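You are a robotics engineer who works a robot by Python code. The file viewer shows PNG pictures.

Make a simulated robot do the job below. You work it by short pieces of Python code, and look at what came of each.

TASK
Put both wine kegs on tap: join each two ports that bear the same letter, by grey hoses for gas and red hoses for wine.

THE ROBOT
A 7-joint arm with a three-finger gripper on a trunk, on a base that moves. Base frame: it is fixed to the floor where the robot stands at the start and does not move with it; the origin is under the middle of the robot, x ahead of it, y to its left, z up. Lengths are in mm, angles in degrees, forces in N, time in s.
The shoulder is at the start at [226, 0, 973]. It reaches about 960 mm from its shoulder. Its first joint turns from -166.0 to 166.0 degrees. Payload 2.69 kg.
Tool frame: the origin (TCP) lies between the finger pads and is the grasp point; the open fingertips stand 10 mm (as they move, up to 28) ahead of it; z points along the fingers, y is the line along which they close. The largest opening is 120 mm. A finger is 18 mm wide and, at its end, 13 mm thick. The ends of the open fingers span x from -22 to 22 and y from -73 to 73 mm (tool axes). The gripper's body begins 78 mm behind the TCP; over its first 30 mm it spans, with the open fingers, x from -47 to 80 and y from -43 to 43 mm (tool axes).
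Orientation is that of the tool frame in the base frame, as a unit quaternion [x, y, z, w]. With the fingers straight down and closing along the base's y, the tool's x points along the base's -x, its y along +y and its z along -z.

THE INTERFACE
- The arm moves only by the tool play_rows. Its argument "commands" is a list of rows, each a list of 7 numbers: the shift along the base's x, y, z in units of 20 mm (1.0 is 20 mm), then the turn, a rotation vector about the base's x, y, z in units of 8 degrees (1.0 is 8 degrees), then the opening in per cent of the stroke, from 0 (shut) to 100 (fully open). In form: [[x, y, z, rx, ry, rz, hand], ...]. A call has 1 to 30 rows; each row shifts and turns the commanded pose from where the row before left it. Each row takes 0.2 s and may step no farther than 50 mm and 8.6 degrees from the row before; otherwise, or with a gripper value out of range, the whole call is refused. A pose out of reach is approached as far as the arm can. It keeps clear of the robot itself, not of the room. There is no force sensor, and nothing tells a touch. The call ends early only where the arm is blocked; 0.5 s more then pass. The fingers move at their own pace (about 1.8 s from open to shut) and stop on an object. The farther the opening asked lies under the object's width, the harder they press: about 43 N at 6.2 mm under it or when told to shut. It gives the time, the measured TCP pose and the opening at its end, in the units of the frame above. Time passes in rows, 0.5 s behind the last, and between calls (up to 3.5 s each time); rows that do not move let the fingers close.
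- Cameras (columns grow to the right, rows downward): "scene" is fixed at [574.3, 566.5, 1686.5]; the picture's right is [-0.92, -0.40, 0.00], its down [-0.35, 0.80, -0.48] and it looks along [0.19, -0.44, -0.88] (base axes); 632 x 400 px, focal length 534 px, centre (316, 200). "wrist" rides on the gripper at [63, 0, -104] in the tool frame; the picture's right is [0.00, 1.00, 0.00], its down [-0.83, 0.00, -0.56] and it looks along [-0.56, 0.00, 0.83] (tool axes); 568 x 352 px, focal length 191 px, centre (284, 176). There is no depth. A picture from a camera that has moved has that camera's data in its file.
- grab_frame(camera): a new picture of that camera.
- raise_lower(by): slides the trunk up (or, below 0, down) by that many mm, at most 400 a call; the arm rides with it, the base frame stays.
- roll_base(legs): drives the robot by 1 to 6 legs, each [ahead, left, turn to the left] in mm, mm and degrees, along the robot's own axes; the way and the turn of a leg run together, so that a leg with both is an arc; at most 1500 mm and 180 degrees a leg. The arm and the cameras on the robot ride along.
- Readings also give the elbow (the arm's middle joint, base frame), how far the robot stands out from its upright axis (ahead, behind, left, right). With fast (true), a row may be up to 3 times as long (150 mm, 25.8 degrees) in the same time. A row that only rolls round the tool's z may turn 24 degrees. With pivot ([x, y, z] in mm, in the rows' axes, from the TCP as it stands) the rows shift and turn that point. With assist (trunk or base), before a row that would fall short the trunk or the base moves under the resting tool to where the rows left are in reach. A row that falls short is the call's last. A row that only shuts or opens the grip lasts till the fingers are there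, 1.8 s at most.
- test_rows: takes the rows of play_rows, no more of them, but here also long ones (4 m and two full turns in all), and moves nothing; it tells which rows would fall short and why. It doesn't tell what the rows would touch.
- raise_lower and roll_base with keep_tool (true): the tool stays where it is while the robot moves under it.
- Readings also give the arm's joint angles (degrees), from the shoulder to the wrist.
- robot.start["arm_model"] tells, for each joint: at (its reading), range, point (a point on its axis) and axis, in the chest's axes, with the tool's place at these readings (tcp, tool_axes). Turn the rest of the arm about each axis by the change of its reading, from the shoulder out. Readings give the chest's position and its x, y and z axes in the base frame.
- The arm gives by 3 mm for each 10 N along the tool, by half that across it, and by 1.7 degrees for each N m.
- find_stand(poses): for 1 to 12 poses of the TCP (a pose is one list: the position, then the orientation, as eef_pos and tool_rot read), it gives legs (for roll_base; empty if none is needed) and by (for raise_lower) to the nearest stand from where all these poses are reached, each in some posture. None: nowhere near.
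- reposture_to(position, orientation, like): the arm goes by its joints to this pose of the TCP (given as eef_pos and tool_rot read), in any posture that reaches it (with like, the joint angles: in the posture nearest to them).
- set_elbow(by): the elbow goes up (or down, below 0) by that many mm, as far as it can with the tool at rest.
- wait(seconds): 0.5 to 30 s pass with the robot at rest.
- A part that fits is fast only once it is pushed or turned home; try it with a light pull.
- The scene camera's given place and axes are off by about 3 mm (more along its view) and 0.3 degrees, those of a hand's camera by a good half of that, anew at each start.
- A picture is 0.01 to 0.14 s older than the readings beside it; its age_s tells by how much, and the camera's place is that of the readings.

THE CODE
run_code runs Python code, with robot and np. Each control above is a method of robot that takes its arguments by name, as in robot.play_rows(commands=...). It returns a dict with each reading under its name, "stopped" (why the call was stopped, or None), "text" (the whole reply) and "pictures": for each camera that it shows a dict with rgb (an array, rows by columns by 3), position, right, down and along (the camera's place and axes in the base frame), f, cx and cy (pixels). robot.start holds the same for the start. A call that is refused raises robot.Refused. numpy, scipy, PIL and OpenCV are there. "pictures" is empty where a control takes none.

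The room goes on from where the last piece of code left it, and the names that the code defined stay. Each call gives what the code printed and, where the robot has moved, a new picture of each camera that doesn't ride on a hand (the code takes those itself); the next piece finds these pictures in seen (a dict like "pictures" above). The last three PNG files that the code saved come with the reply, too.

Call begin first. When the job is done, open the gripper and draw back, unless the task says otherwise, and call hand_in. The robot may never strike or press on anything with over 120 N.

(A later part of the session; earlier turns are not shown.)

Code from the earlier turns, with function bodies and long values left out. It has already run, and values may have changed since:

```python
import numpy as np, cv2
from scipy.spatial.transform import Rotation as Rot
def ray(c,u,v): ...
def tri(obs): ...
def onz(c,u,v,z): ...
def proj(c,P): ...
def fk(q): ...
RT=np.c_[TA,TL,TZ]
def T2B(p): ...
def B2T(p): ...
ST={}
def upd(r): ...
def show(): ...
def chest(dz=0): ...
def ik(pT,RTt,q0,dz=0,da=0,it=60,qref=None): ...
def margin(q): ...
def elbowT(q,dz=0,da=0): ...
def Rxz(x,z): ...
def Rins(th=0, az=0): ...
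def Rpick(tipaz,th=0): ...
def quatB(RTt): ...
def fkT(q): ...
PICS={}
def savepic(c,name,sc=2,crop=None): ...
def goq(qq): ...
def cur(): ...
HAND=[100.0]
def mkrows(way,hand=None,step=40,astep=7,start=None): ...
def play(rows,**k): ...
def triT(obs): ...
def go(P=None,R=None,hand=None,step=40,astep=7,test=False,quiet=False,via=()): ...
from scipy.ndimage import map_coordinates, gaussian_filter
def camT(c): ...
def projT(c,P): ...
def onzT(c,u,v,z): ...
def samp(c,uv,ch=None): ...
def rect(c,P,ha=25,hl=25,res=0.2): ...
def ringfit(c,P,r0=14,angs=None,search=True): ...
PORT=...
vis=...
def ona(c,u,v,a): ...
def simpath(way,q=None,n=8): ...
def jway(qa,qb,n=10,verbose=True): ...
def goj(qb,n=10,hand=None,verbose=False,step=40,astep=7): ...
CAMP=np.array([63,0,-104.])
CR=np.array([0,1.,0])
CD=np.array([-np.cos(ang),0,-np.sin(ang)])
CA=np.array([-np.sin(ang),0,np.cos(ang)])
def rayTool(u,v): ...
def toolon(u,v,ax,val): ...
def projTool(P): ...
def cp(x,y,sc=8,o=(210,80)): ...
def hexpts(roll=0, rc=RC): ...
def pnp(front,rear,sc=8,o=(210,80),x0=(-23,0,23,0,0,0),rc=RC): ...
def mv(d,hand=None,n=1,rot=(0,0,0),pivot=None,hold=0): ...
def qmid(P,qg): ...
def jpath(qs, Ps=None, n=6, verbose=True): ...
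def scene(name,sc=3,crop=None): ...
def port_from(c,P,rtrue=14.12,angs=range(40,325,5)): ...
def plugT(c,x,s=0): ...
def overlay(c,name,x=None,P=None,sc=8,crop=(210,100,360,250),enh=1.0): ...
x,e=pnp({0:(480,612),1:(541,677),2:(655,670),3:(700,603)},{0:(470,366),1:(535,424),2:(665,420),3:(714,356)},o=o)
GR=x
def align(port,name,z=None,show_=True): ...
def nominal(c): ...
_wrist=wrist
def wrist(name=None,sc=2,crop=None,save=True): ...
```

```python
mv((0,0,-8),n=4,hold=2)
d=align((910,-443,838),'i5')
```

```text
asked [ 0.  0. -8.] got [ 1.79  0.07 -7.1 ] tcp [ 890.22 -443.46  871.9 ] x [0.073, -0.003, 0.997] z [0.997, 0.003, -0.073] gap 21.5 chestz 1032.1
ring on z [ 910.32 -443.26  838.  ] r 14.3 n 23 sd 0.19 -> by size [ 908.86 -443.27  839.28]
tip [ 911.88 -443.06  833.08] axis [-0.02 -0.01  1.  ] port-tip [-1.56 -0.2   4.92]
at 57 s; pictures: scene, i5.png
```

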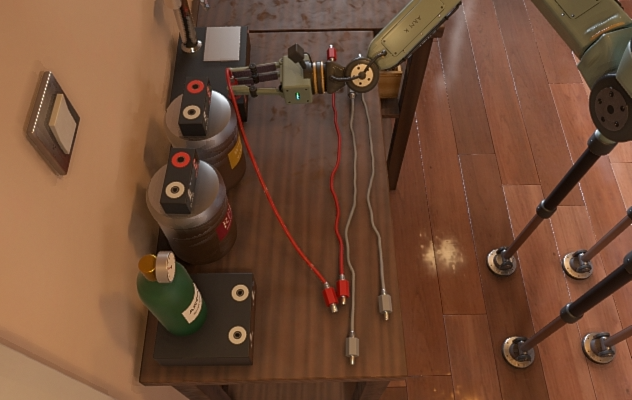

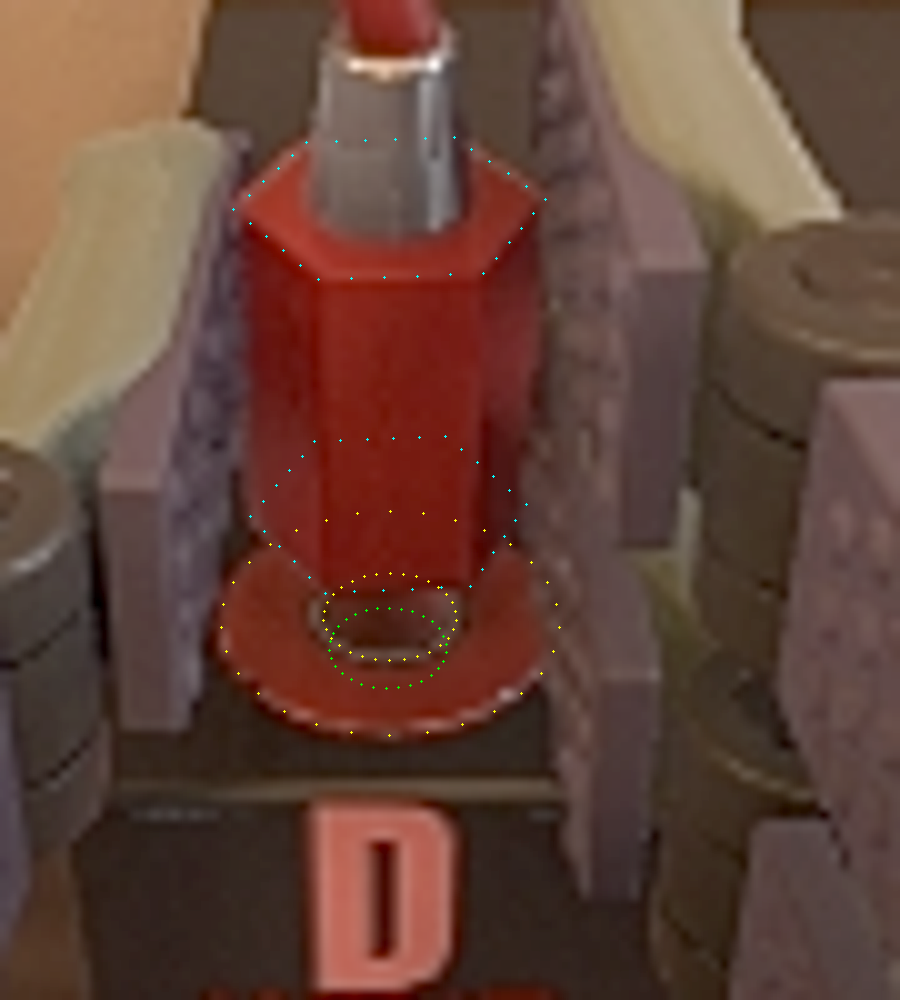

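```python
mv((-0.5,0,-5),n=3,hold=1)
mv((0,0,-3),n=2,hold=1)
mv((0,0,-3),n=2,hold=1)
d=align((910,-443,838),'i6')
```

```text
asked [-0.5  0.  -5. ] got [-0.78 -1.73 -3.6 ] tcp [ 889.43 -445.19  868.3 ] x [0.069, -0.002, 0.998] z [0.998, 0.006, -0.069] gap 21.5 chestz 1032.0
asked [ 0.  0. -3.] got [-0.34  0.7  -1.2 ] tcp [ 889.09 -444.49  867.1 ] x [0.067, -0.003, 0.998] z [0.998, 0.002, -0.067] gap 21.5 chestz 1032.3
asked [ 0.  0. -3.] got [ 0.81  1.06 -0.7 ] tcp [ 889.9  -443.43  866.4 ] x [0.062, -0.002, 0.998] z [0.998, 0.002, -0.062] gap 21.5 chestz 1032.3
tip [ 912.   -443.1   827.82] axis [-0.03 -0.01  1.  ] port-tip None
at 60 s; pictures: scene, i6.png
```

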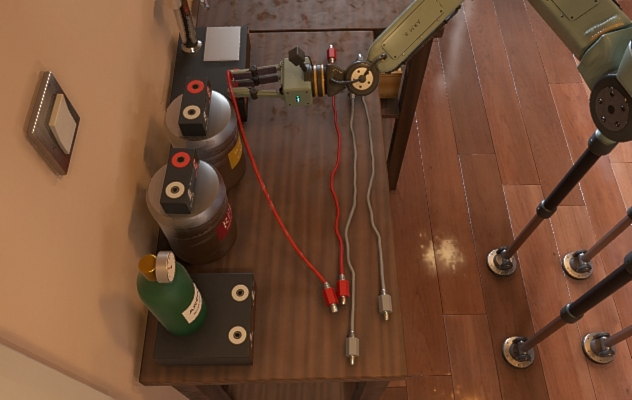

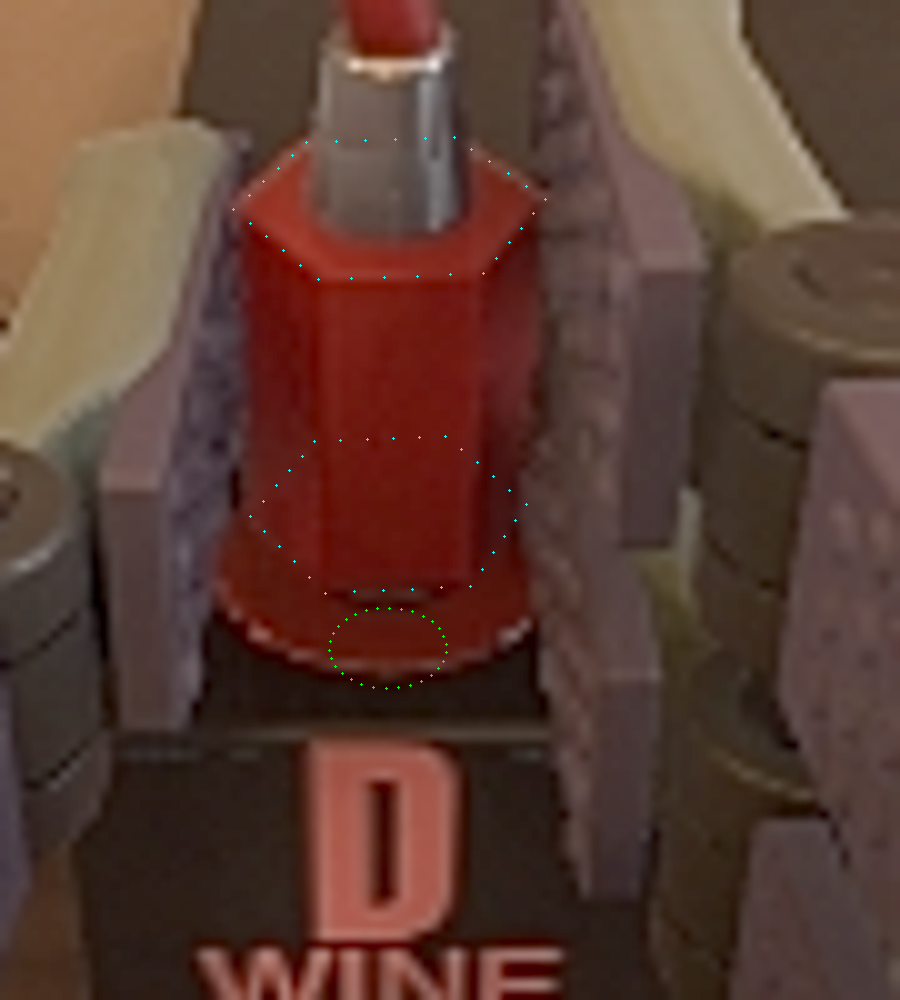

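```python
def gapof(c,x=None,ch=0):
    # the ring's front edge along the plug's middle line -> gap between body face and port face
    x=GR if x is None else x
    R=Rot.from_rotvec(np.radians(x[3:])).as_matrix();ax=R[:,0];fw=np.array([0,0,-1.]);fw-=ax*(fw@ax);fw/=np.linalg.norm(fw);sd=np.cross(ax,fw)
    g=np.arange(-4,25,0.1);out=[]
    for an in np.radians([-30,-15,0,15,30]):
        P=x[:3]+14.1*(fw*np.cos(an)+sd*np.sin(an))-g[:,None]*ax
        v=samp(c,projTool(P),ch);dv=np.gradient(gaussian_filter(v,3));out.append(g[np.argmin(dv)])
    return np.array(out)
for n in ('i3','i4','i5','i6'): print(n,gapof(PICS[n]),PICS[n]['tcp'][2])
```

```text
i3 [18.4 18.1 17.5 16.9 17.2] 879.7
i4 [17.2 16.9 16.4 16.8 16.1] 879.0
i5 [11.5 11.2 23.5 11.2 11.5] 871.9
i6 [ 5.   4.7 16.4  4.7  4.9] 866.4
at 60 s; pictures: none, as the robot has not moved
```

```python
mv((-0.5,0,-3),n=2,hold=2)
d=align((910,-443,838),'i7');print(gapof(PICS['i7']))
```

```text
asked [-0.5  0.  -3. ] got [-0.31  0.03 -3.  ] tcp [ 889.59 -443.39  863.4 ] x [0.062, -0.0, 0.998] z [0.998, 0.006, -0.062] gap 21.5 chestz 1032.3
tip [ 911.68 -443.02  824.82] axis [-0.03 -0.01  1.  ] port-tip None
[2.8 2.6 2.1 2.5 1.9]
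at 61 s; pictures: scene, i7.png
```

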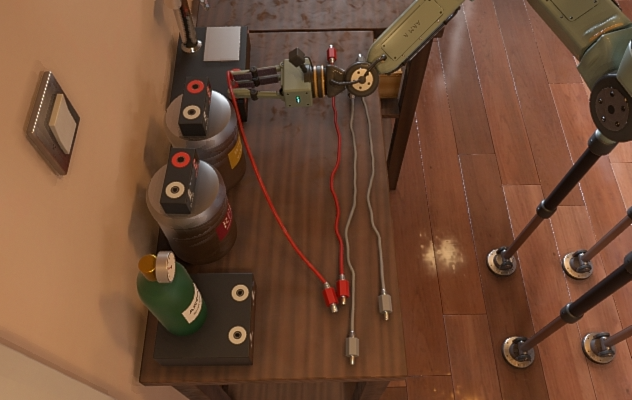

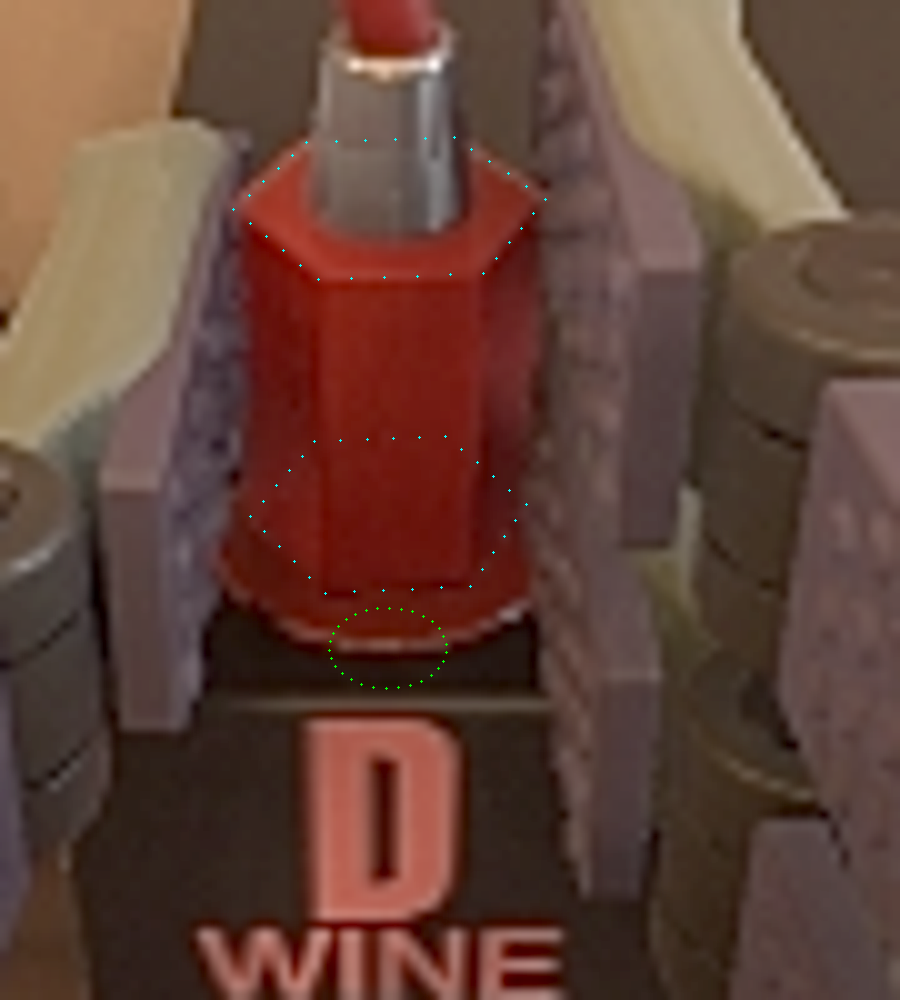

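```python
mv((0,0,-3),n=2,hold=2)
d=align((910,-443,838),'i8');print(gapof(PICS['i8']))
mv((0,0,-2),n=2,hold=2)
d=align((910,-443,838),'i9');print(gapof(PICS['i9']))
```

```text
asked [ 0.  0. -3.] got [-0.18  0.08 -0.2 ] tcp [ 889.4  -443.31  863.2 ] x [0.054, 0.004, 0.999] z [0.999, 0.003, -0.054] gap 21.5 chestz 1032.4
tip [ 911.79 -443.18  824.79] axis [-0.04 -0.    1.  ] port-tip None
[ 1.9  2.4 12.9  1.6  1.8]
asked [ 0.  0. -2.] got [-0.22 -0.01 -0.1 ] tcp [ 889.18 -443.32  863.1 ] x [0.05, 0.005, 0.999] z [0.999, 0.003, -0.05] gap 21.5 chestz 1033.8
tip [ 911.73 -443.23  824.78] axis [-0.04 -0.    1.  ] port-tip None
[ 1.9  1.6 12.9  1.6 10.3]
at 62 s; pictures: scene, i8.png, i9.png
```

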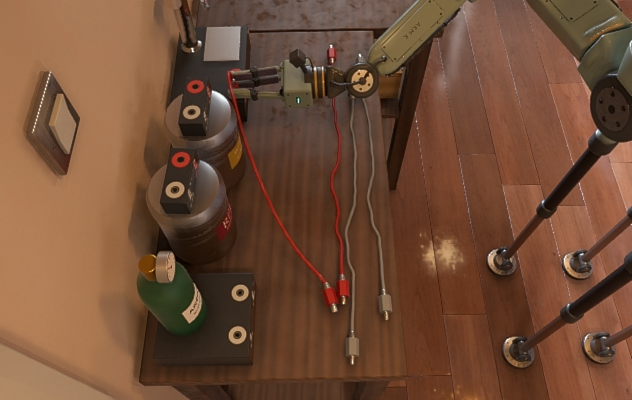

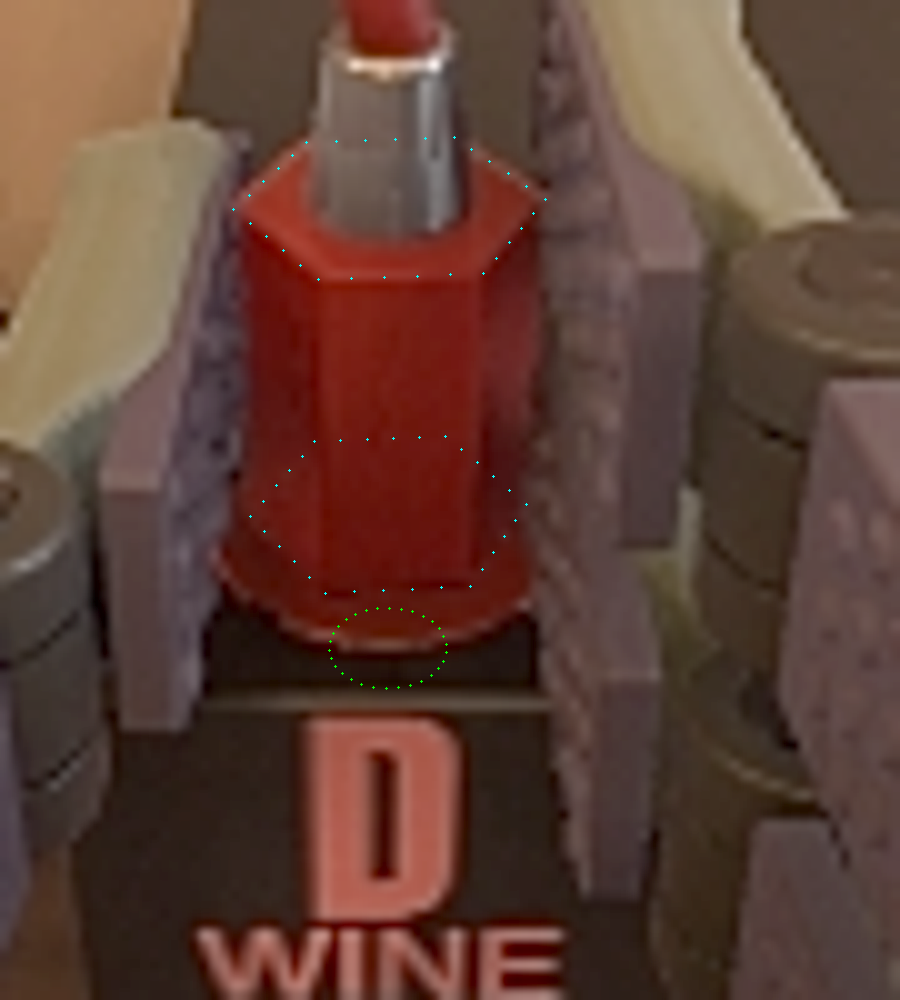

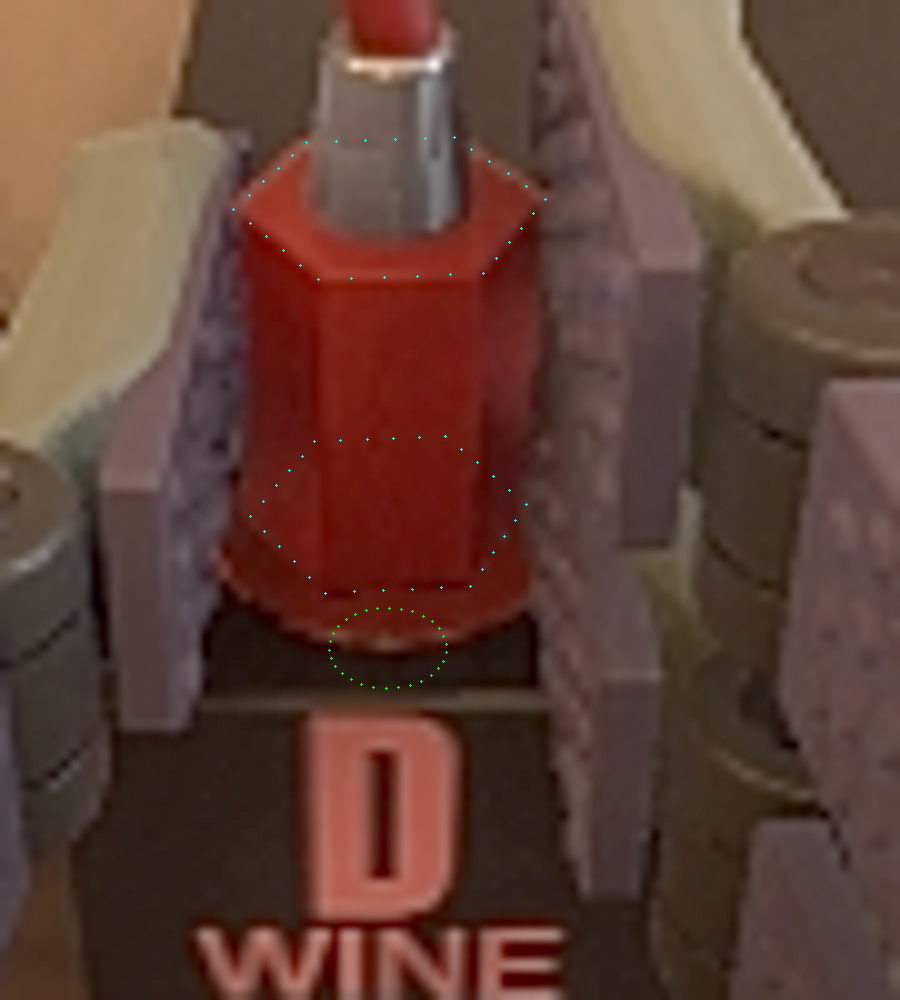

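```python
mv((0,0,10.5),n=3,hold=2)
d=align((910,-443,838),'i10');print(gapof(PICS['i10']))
mv((0,0,0),hand=27,hold=2)
c=wrist('i11',10,(245,125,335,225))
```

```text
asked [ 0.   0.  10.5] got [ 0.54 -0.02  0.5 ] tcp [ 889.72 -443.34  863.6 ] x [0.068, 0.001, 0.998] z [0.998, 0.001, -0.068] gap 21.5 chestz 1032.8
tip [ 911.57 -443.16  824.88] axis [-0.02 -0.    1.  ] port-tip None
[ 2.9  2.6 14.   2.6  2.8]
asked [0. 0. 0.] got [-2.66 -1.76  1.2 ] tcp [ 887.06 -445.1   864.8 ] x [0.077, 0.001, 0.997] z [0.997, 0.002, -0.077] gap 32.2 chestz 1033.0
at 64 s; pictures: scene, i10.png, i11.png
```

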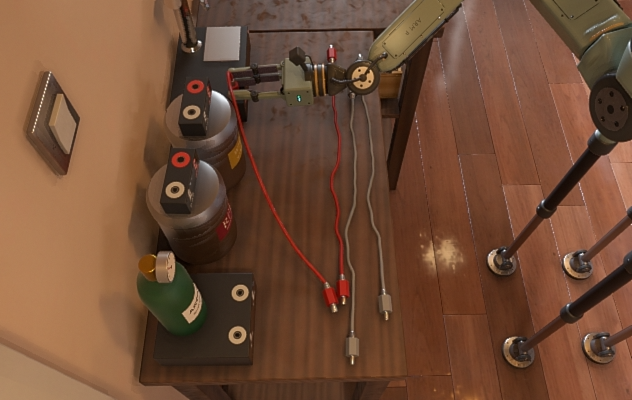

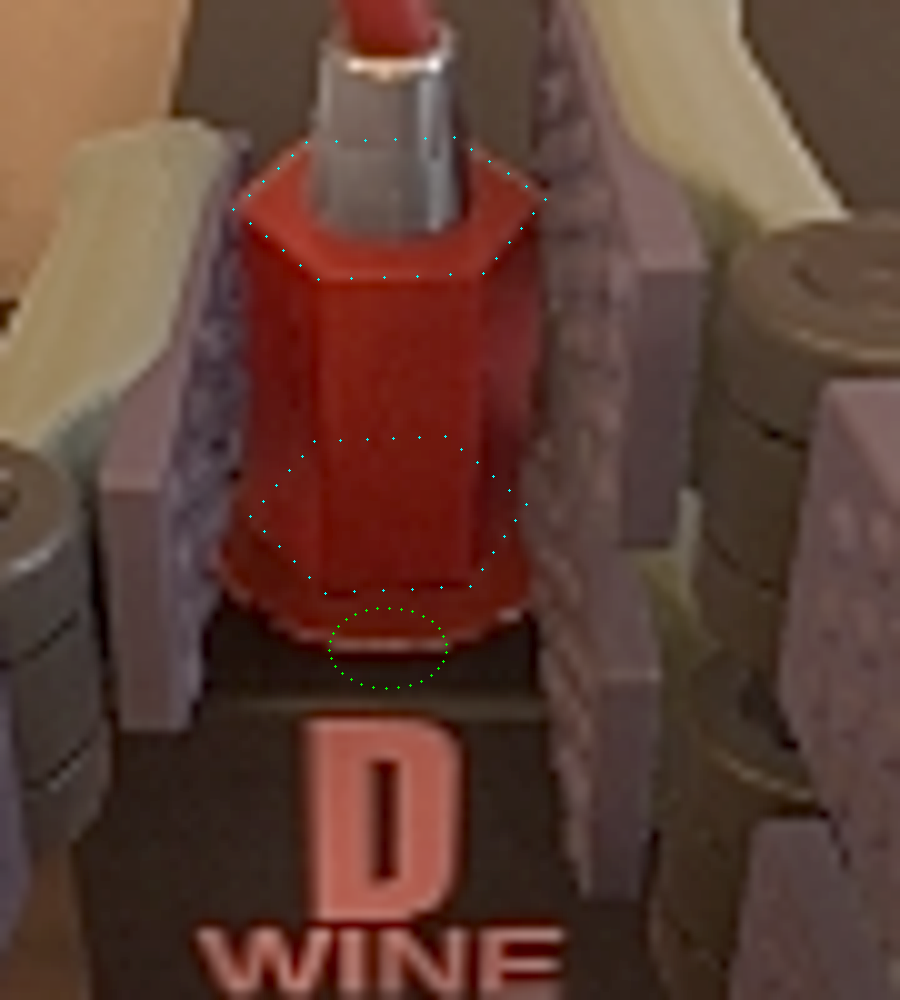

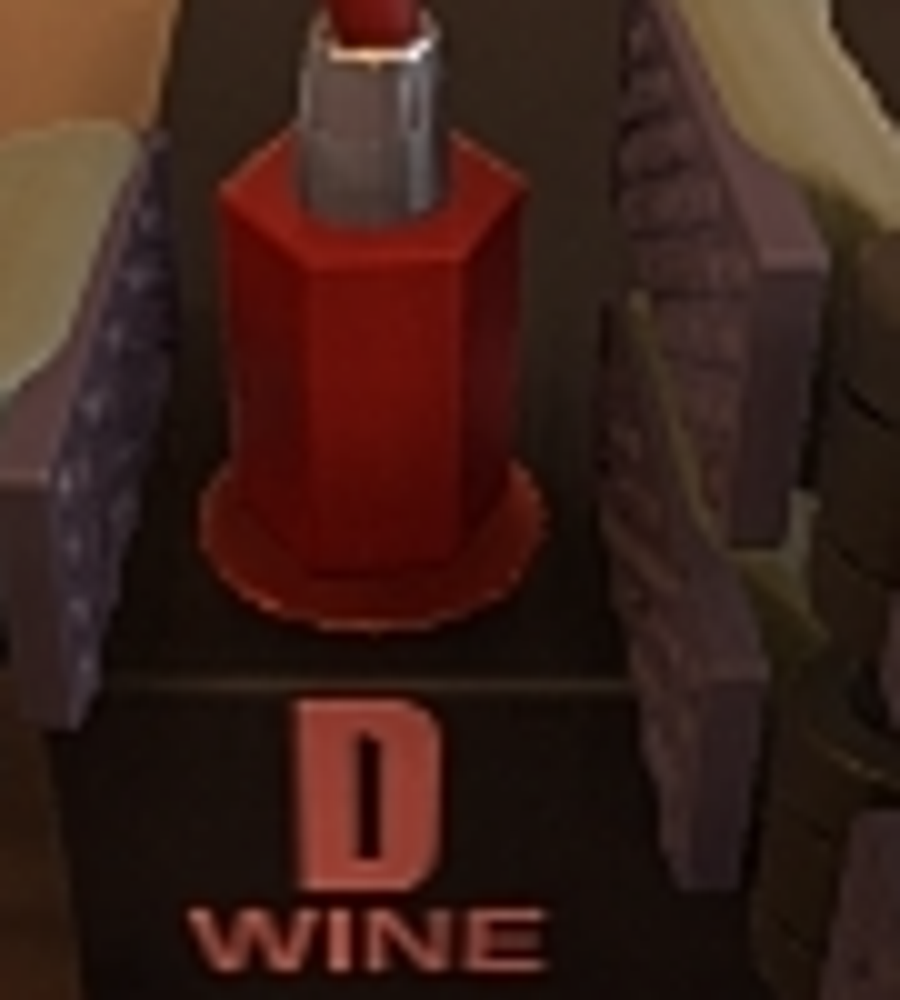

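```python
mv((5,1.2,7),n=2,hold=1)
mv((0,0,0),hand=0,hold=1)
c=wrist('i12',10,(245,125,335,225))
mv((0,0,-5),n=3,hold=1)
mv((0,0,-5),n=3,hold=2)
c=wrist('i13',10,(245,125,335,225))
mv((0,0,10),n=3,hold=2)
c=wrist('i14',10,(245,125,335,225))
```

```text
asked [5.  1.2 7. ] got [4.39 2.18 6.8 ] tcp [ 891.45 -442.92  871.6 ] x [0.077, -0.001, 0.997] z [0.997, 0.001, -0.077] gap 32.2 chestz 1033.0
asked [0. 0. 0.] got [ 0.14 -0.17  0.  ] tcp [ 891.59 -443.09  871.6 ] x [0.077, 0.001, 0.997] z [0.997, 0.002, -0.077] gap 21.7 chestz 1033.0
asked [ 0.  0. -5.] got [ 2.08 -1.71 -2.8 ] tcp [ 893.67 -444.81  868.8 ] x [0.067, 0.003, 0.998] z [0.998, 0.002, -0.067] gap 21.7 chestz 1032.7
asked [ 0.  0. -5.] got [-1.13  1.39 -1.  ] tcp [ 892.54 -443.42  867.8 ] x [0.066, 0.006, 0.998] z [0.998, 0.002, -0.066] gap 21.7 chestz 1032.8
asked [ 0.  0. 10.] got [ 0.98 -0.99  0.4 ] tcp [ 893.52 -444.41  868.2 ] x [0.08, 0.002, 0.997] z [0.997, 0.003, -0.08] gap 21.7 chestz 1032.0
at 70 s; pictures: scene, i12.png, i13.png, i14.png
```

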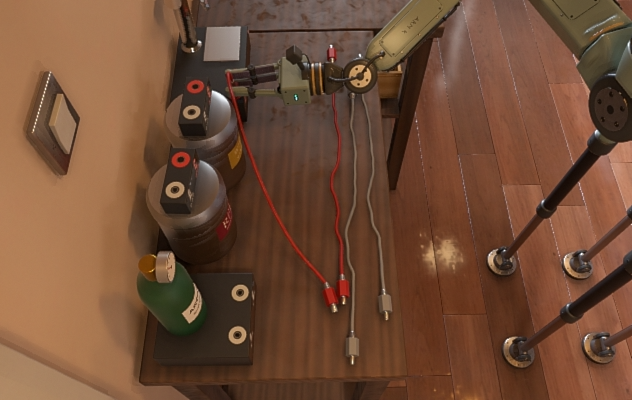

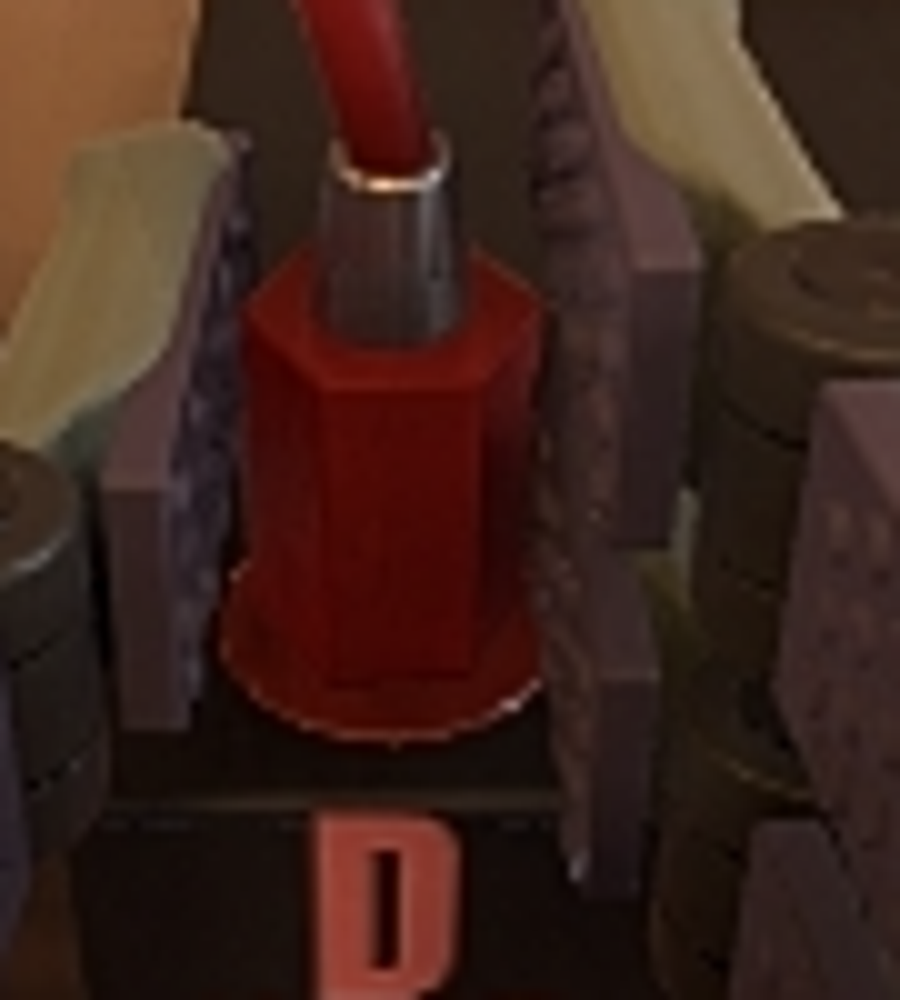

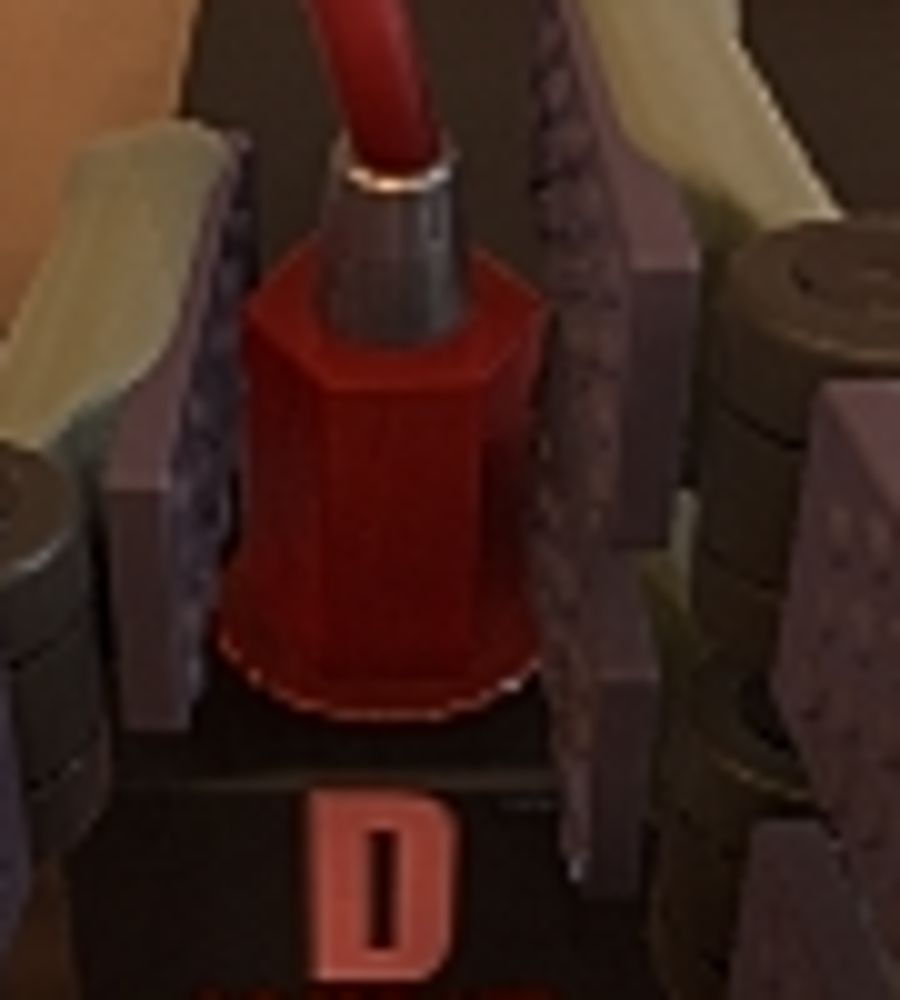

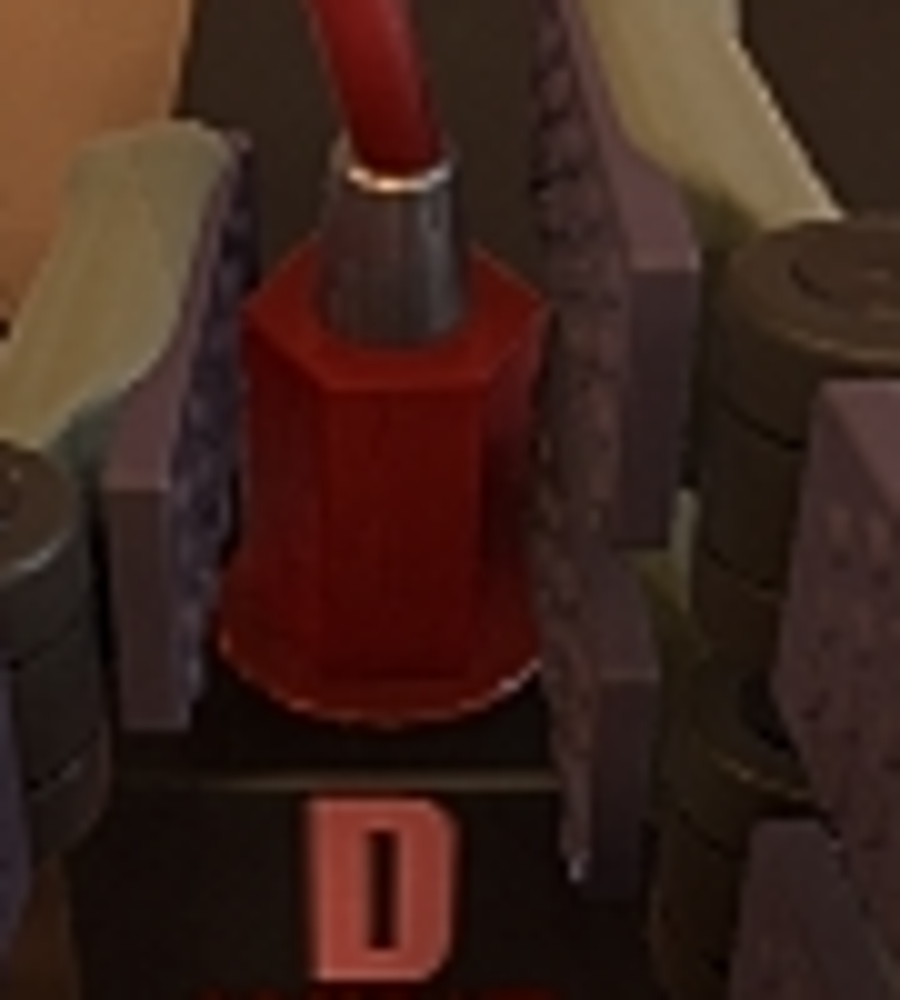

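```python
mv((0,0,-12.5),n=4,hold=2)
c=wrist('i15',10,(245,125,335,225))
mv((0,0,9),n=3,hold=1)
mv((0,0,0),hand=30,hold=1)
mv((-45,0,3),n=4,hold=1)
c=wrist('i16',3)
```

```text
asked [  0.    0.  -12.5] got [-0.46  0.21 -0.5 ] tcp [ 893.06 -444.2   867.7 ] x [0.058, 0.009, 0.998] z [0.998, 0.0, -0.058] gap 21.7 chestz 1030.4
asked [0. 0. 9.] got [ 0.5  -0.12  0.2 ] tcp [ 893.56 -444.32  867.9 ] x [0.071, 0.006, 0.997] z [0.997, 0.0, -0.071] gap 21.7 chestz 1030.0
asked [0. 0. 0.] got [-1.54  0.48 -2.  ] tcp [ 892.02 -443.84  865.9 ] x [0.076, -0.002, 0.997] z [0.997, 0.002, -0.076] gap 35.9 chestz 1030.2
asked [-45.   0.   3.] got [-44.97   1.07   4.8 ] tcp [ 847.05 -442.76  870.7 ] x [0.081, -0.002, 0.997] z [0.997, 0.0, -0.081] gap 35.9 chestz 1030.2
at 74 s; pictures: scene, i15.png, i16.png
```

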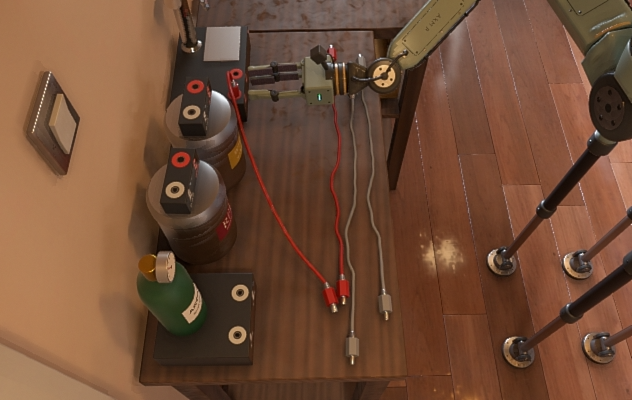

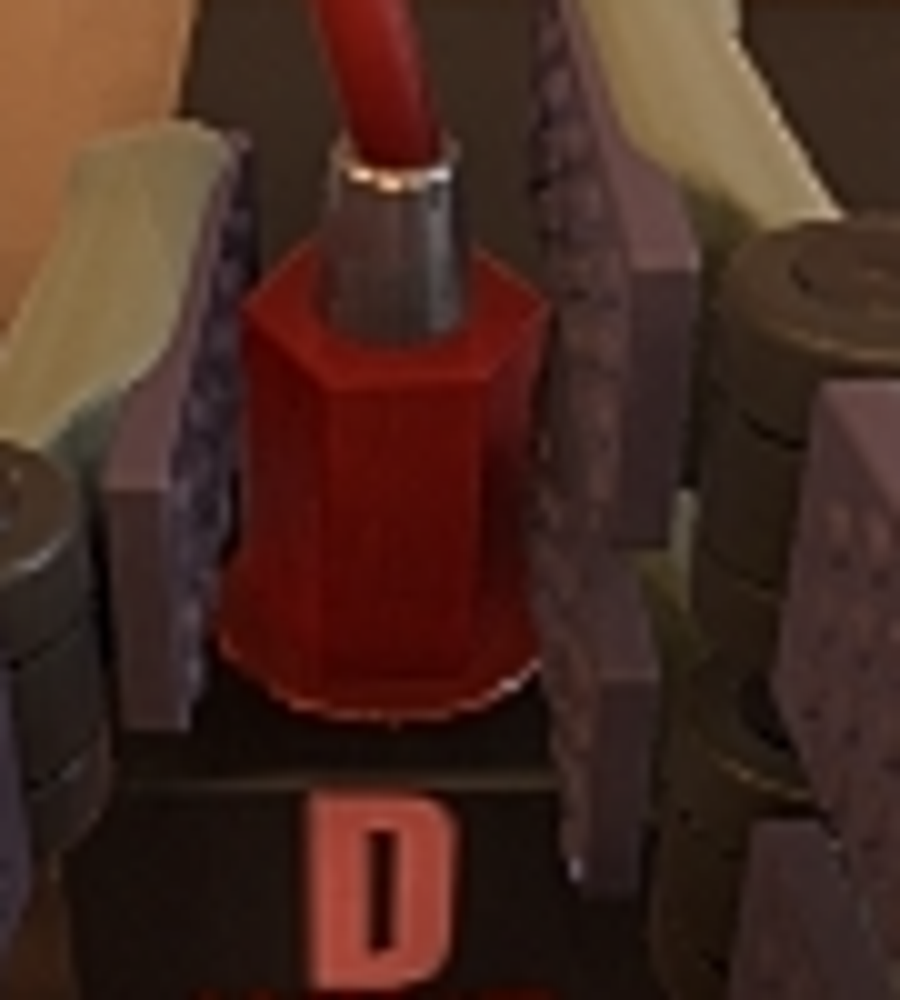

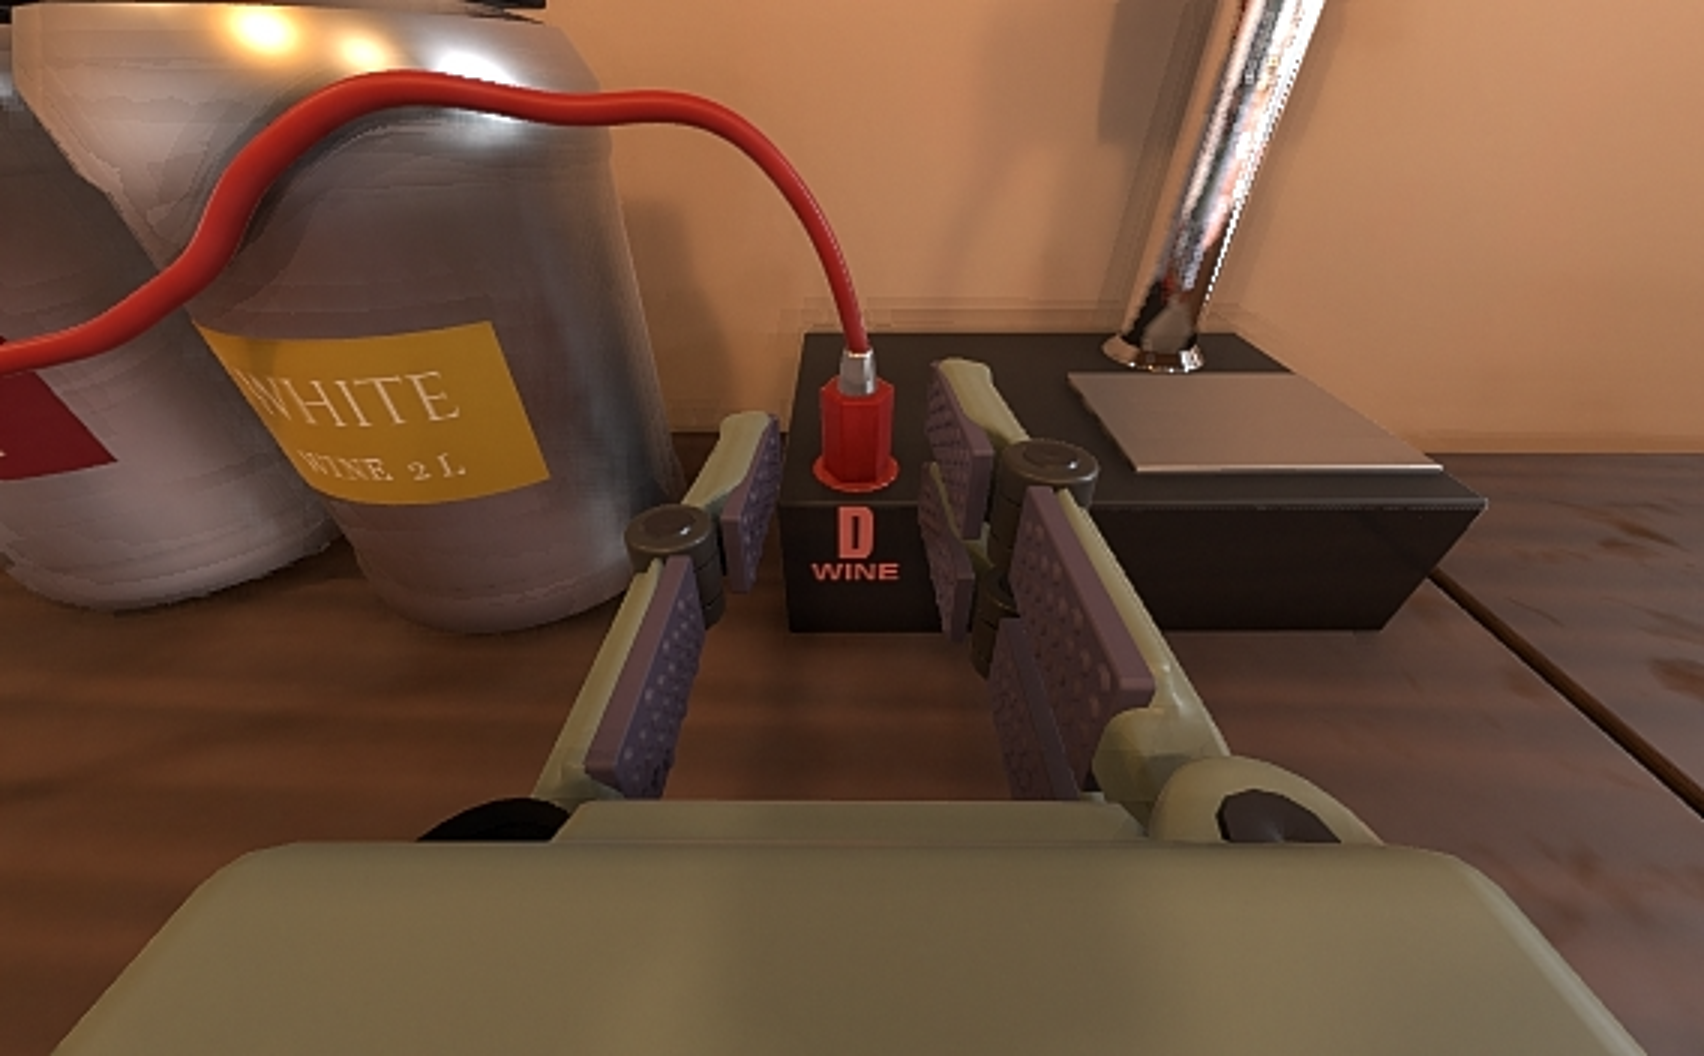

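```python
go((790,-490,930),Rins(5),step=25,via=[((810,-450,890),Rins(5))])
def plan_to_pickR(P,R):
    qc=np.array(ST['joint angles'])
    qp,e=ik(P,R,[65,105,-100,85,-75,85,-80],qref=np.array([65,108,-102,85,-75,85,-80]));print('qp',qp,e)
    qm=qmid((np.array(cur()[0])*0.75+0.25*np.array(P))*[1,1,0]+[0,0,max(cur()[0][2],930)],[qc[0],qc[1],qc[2],qc[3],qc[4],0,qc[6]])
    return jpath([qc,qm],n=4)+jpath([qm,qp],n=8)
w=plan_to_pickR((706,-585,865),Rpick(-90,5))
rows=mkrows(w,step=35,astep=8);print(len(rows),robot.test_rows(commands=rows[:30])['text'])
```

```text
t 75.5 tcpT [ 790.59 -490.73  928.1 ] x [0.082, -0.002, 0.997] z [0.997, 0.001, -0.082] gap 35.9 
 q [90.7, 108.6, -115.3, 123.5, -38.0, -36.5, -40.5] elbowT [ 265.15 -599.92 1130.2 ] base [119.3, -222.6, 23.3] chestz 1029.9
qp [ 77.27 109.37 -99.76  89.21 -75.25  81.76 -81.5 ] 7.986531370609591e-16
[  93.  110. -113.  123.  -38.  -27.  -40.] [ 787. -497.  929.] z [0.99, 0.05, -0.16] x [0.16, 0.03, 0.99] elb [ 250. -597. 1142.] wr [ 555. -509.  967.]
[  95.  112. -111.  121.  -38.  -18.  -40.] [ 781. -503.  929.] z [0.96, 0.1, -0.24] x [0.24, 0.07, 0.97] elb [ 239. -593. 1151.] wr [ 554. -525.  987.]
[  97.  113. -108.  119.  -38.   -9.  -40.] [ 775. -508.  930.] z [0.93, 0.14, -0.33] x [0.32, 0.11, 0.94] elb [ 231. -590. 1160.] wr [ 555. -541. 1007.]
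[  98.  114. -106.  117.  -38.    0.  -40.] [ 769. -514.  930.] z [0.89, 0.18, -0.41] x [0.39, 0.15, 0.91] elb [ 227. -587. 1167.] wr [ 559. -556. 1027.]
[  98.  115. -105.  114.  -43.   10.  -46.] [ 762. -523.  922.] z [0.83, 0.2, -0.52] x [0.43, 0.35, 0.83] elb [ 228. -585. 1171.] wr [ 566. -571. 1044.]
[  97.  115. -104.  110.  -47.   20.  -51.] [ 754. -532.  914.] z [0.75, 0.21, -0.63] x [0.45, 0.54, 0.72] elb [ 233. -584. 1174.] wr [ 577. -582. 1061.]
[  95.  115. -102.  107.  -52.   31.  -56.] [ 746. -541.  906.] z [0.65, 0.2, -0.73] x [0.43, 0.7, 0.57] elb [ 244. -583. 1176.] wr [ 592. -587. 1078.]
[  92.  115. -101.  104.  -57.   41.  -61.] [ 738. -550.  898.] z [0.54, 0.16, -0.83] x [0.38, 0.82, 0.42] elb [ 259. -583. 1177.] wr [ 610. -588. 1092.]
[  89.  115. -101.  100.  -61.   51.  -66.] [ 730. -558.  889.] z [0.42, 0.11, -0.9] x [0.31, 0.91, 0.26] elb [ 277. -582. 1174.] wr [ 632. -585. 1102.]
[  86.  114. -100.   97.  -66.   61.  -71.] [ 722. -567.  881.] z [0.28, 0.05, -0.96] x [0.22, 0.97, 0.11] elb [ 299. -582. 1168.] wr [ 655. -579. 1107.]
[  81.  112. -100.   93.  -71.   72.  -76.] [ 714. -576.  873.] z [0.14, -0.02, -0.99] x [0.11, 0.99, -0.0] elb [ 322. -582. 1158.] wr [ 680. -572. 1106.]
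[  77.  109. -100.   89.  -75.   82.  -81.] [ 706. -585.  865.] z [0.0, -0.09, -1.0] x [0.0, 1.0, -0.09] elb [ 347. -580. 1144.] wr [ 706. -564. 1100.]
20 would fall short: row 5, 6, 7, 8, 9, 10, 11, 12, 13, 14, 15, 16, 17, 18, 19, 20 (row 5: the arm would meet the robot's body; short by 8.0 mm and 6.0 degrees; another posture of the arm reaches the last pose; with assist the robot looks for a place from which the rows are in reach)
at 75 s; pictures: scene
```

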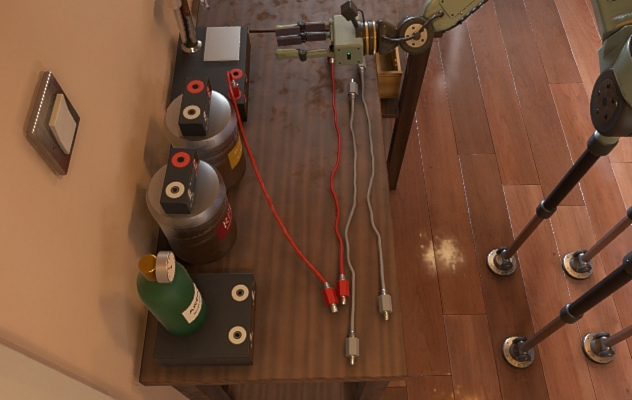

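```python
def plan_to_pickR(P,R,Pm,q5=None,q7=None,qe=None,verbose=False):
    qc=np.array(ST['joint angles'])
    qp,e=ik(P,R,[65,105,-100,85,-75,85,-80],qref=np.array([65,108,-102,85,-75,85,-80]))
    g=qc.copy();g[5]=0
    if q5 is not None: g[4]=q5
    if q7 is not None: g[6]=q7
    qm=qmid(Pm,g)
    return jpath([qc,qm],n=4,verbose=verbose)+jpath([qm,qp],n=8,verbose=verbose)
for Pm in [(800,-470,940),(810,-450,960),(800,-430,960)]:
    w=plan_to_pickR((706,-585,865),Rpick(-90,5),Pm,q7=-55)
    rows=mkrows(w,step=35,astep=8);print(Pm,len(rows),robot.test_rows(commands=rows[:30])['text'])
w=plan_to_pickR((706,-585,865),Rpick(-90,5),(800,-470,940),q7=-55,verbose=True)
```

```text
(800, -470, 940) 23 every row is in reach
(810, -450, 960) 24 every row is in reach
(800, -430, 960) 24 every row is in reach
[  92.  110. -113.  122.  -38.  -27.  -44.] [ 794. -486.  931.] z [0.99, 0.07, -0.15] x [0.15, 0.1, 0.98] elb [ 259. -597. 1140.] wr [ 562. -502.  967.]
[  93.  111. -110.  120.  -38.  -18.  -48.] [ 796. -480.  934.] z [0.96, 0.14, -0.23] x [0.2, 0.2, 0.96] elb [ 255. -594. 1148.] wr [ 569. -513.  988.]
[  93.  112. -108.  118.  -38.   -9.  -51.] [ 798. -475.  937.] z [0.93, 0.2, -0.31] x [0.24, 0.3, 0.92] elb [ 255. -592. 1155.] wr [ 579. -522. 1009.]
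[  92.  113. -105.  115.  -38.    0.  -55.] [ 800. -470.  940.] z [0.89, 0.25, -0.38] x [0.26, 0.4, 0.88] elb [ 259. -590. 1160.] wr [ 591. -530. 1030.]
[  93.  113. -104.  113.  -43.   10.  -58.] [ 788. -484.  931.] z [0.83, 0.27, -0.49] x [0.28, 0.56, 0.78] elb [ 254. -588. 1165.] wr [ 594. -548. 1047.]
[  93.  114. -103.  110.  -47.   20.  -62.] [ 776. -499.  921.] z [0.75, 0.27, -0.61] x [0.29, 0.69, 0.66] elb [ 255. -586. 1169.] wr [ 600. -561. 1064.]
[  92.  115. -101.  106.  -52.   31.  -65.] [ 765. -513.  912.] z [0.65, 0.24, -0.72] x [0.28, 0.81, 0.52] elb [ 261. -584. 1173.] wr [ 611. -569. 1081.]
[  90.  115. -101.  103.  -57.   41.  -68.] [ 753. -527.  903.] z [0.55, 0.19, -0.82] x [0.24, 0.89, 0.37] elb [ 272. -583. 1174.] wr [ 625. -573. 1095.]
[  88.  114. -100.  100.  -61.   51.  -72.] [ 741. -542.  893.] z [0.42, 0.13, -0.9] x [0.2, 0.95, 0.23] elb [ 287. -582. 1173.] wr [ 642. -572. 1104.]
[  84.  113. -100.   97.  -66.   61.  -75.] [ 729. -556.  884.] z [0.29, 0.06, -0.96] x [0.13, 0.99, 0.1] elb [ 305. -581. 1168.] wr [ 662. -570. 1109.]
[  81.  112. -100.   93.  -71.   72.  -78.] [ 718. -571.  874.] z [0.15, -0.02, -0.99] x [0.07, 1.0, -0.01] elb [ 325. -581. 1158.] wr [ 683. -567. 1107.]
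[  77.  109. -100.   89.  -75.   82.  -81.] [ 706. -585.  865.] z [0.0, -0.09, -1.0] x [0.0, 1.0, -0.09] elb [ 347. -580. 1144.] wr [ 706. -564. 1100.]
at 75 s; pictures: scene
```

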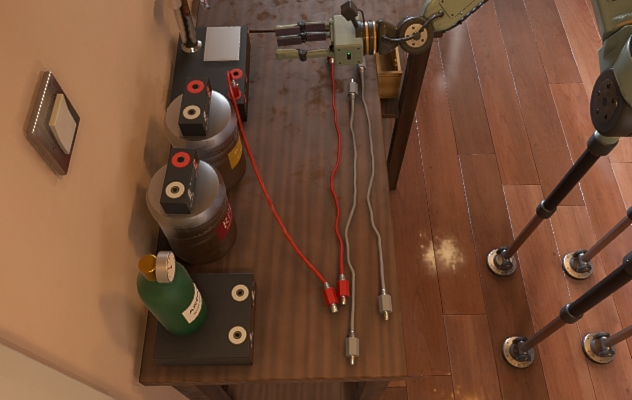

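```python
HAND[0]=32
rows=mkrows(w,step=35,astep=8);r=play(rows);show()
c=wrist('p7',8,(210,60,360,210))
```

```text
t 80.5 tcpT [ 706.69 -584.43  865.9 ] x [-0.008, 0.997, -0.082] z [0.003, -0.082, -0.997] gap 38.4 
 q [76.6, 110.5, -101.1, 88.7, -73.8, 80.7, -82.3] elbowT [ 350.66 -575.79 1150.4 ] base [119.3, -222.6, 23.3] chestz 1030.5
at 80 s; pictures: scene, p7.png
```

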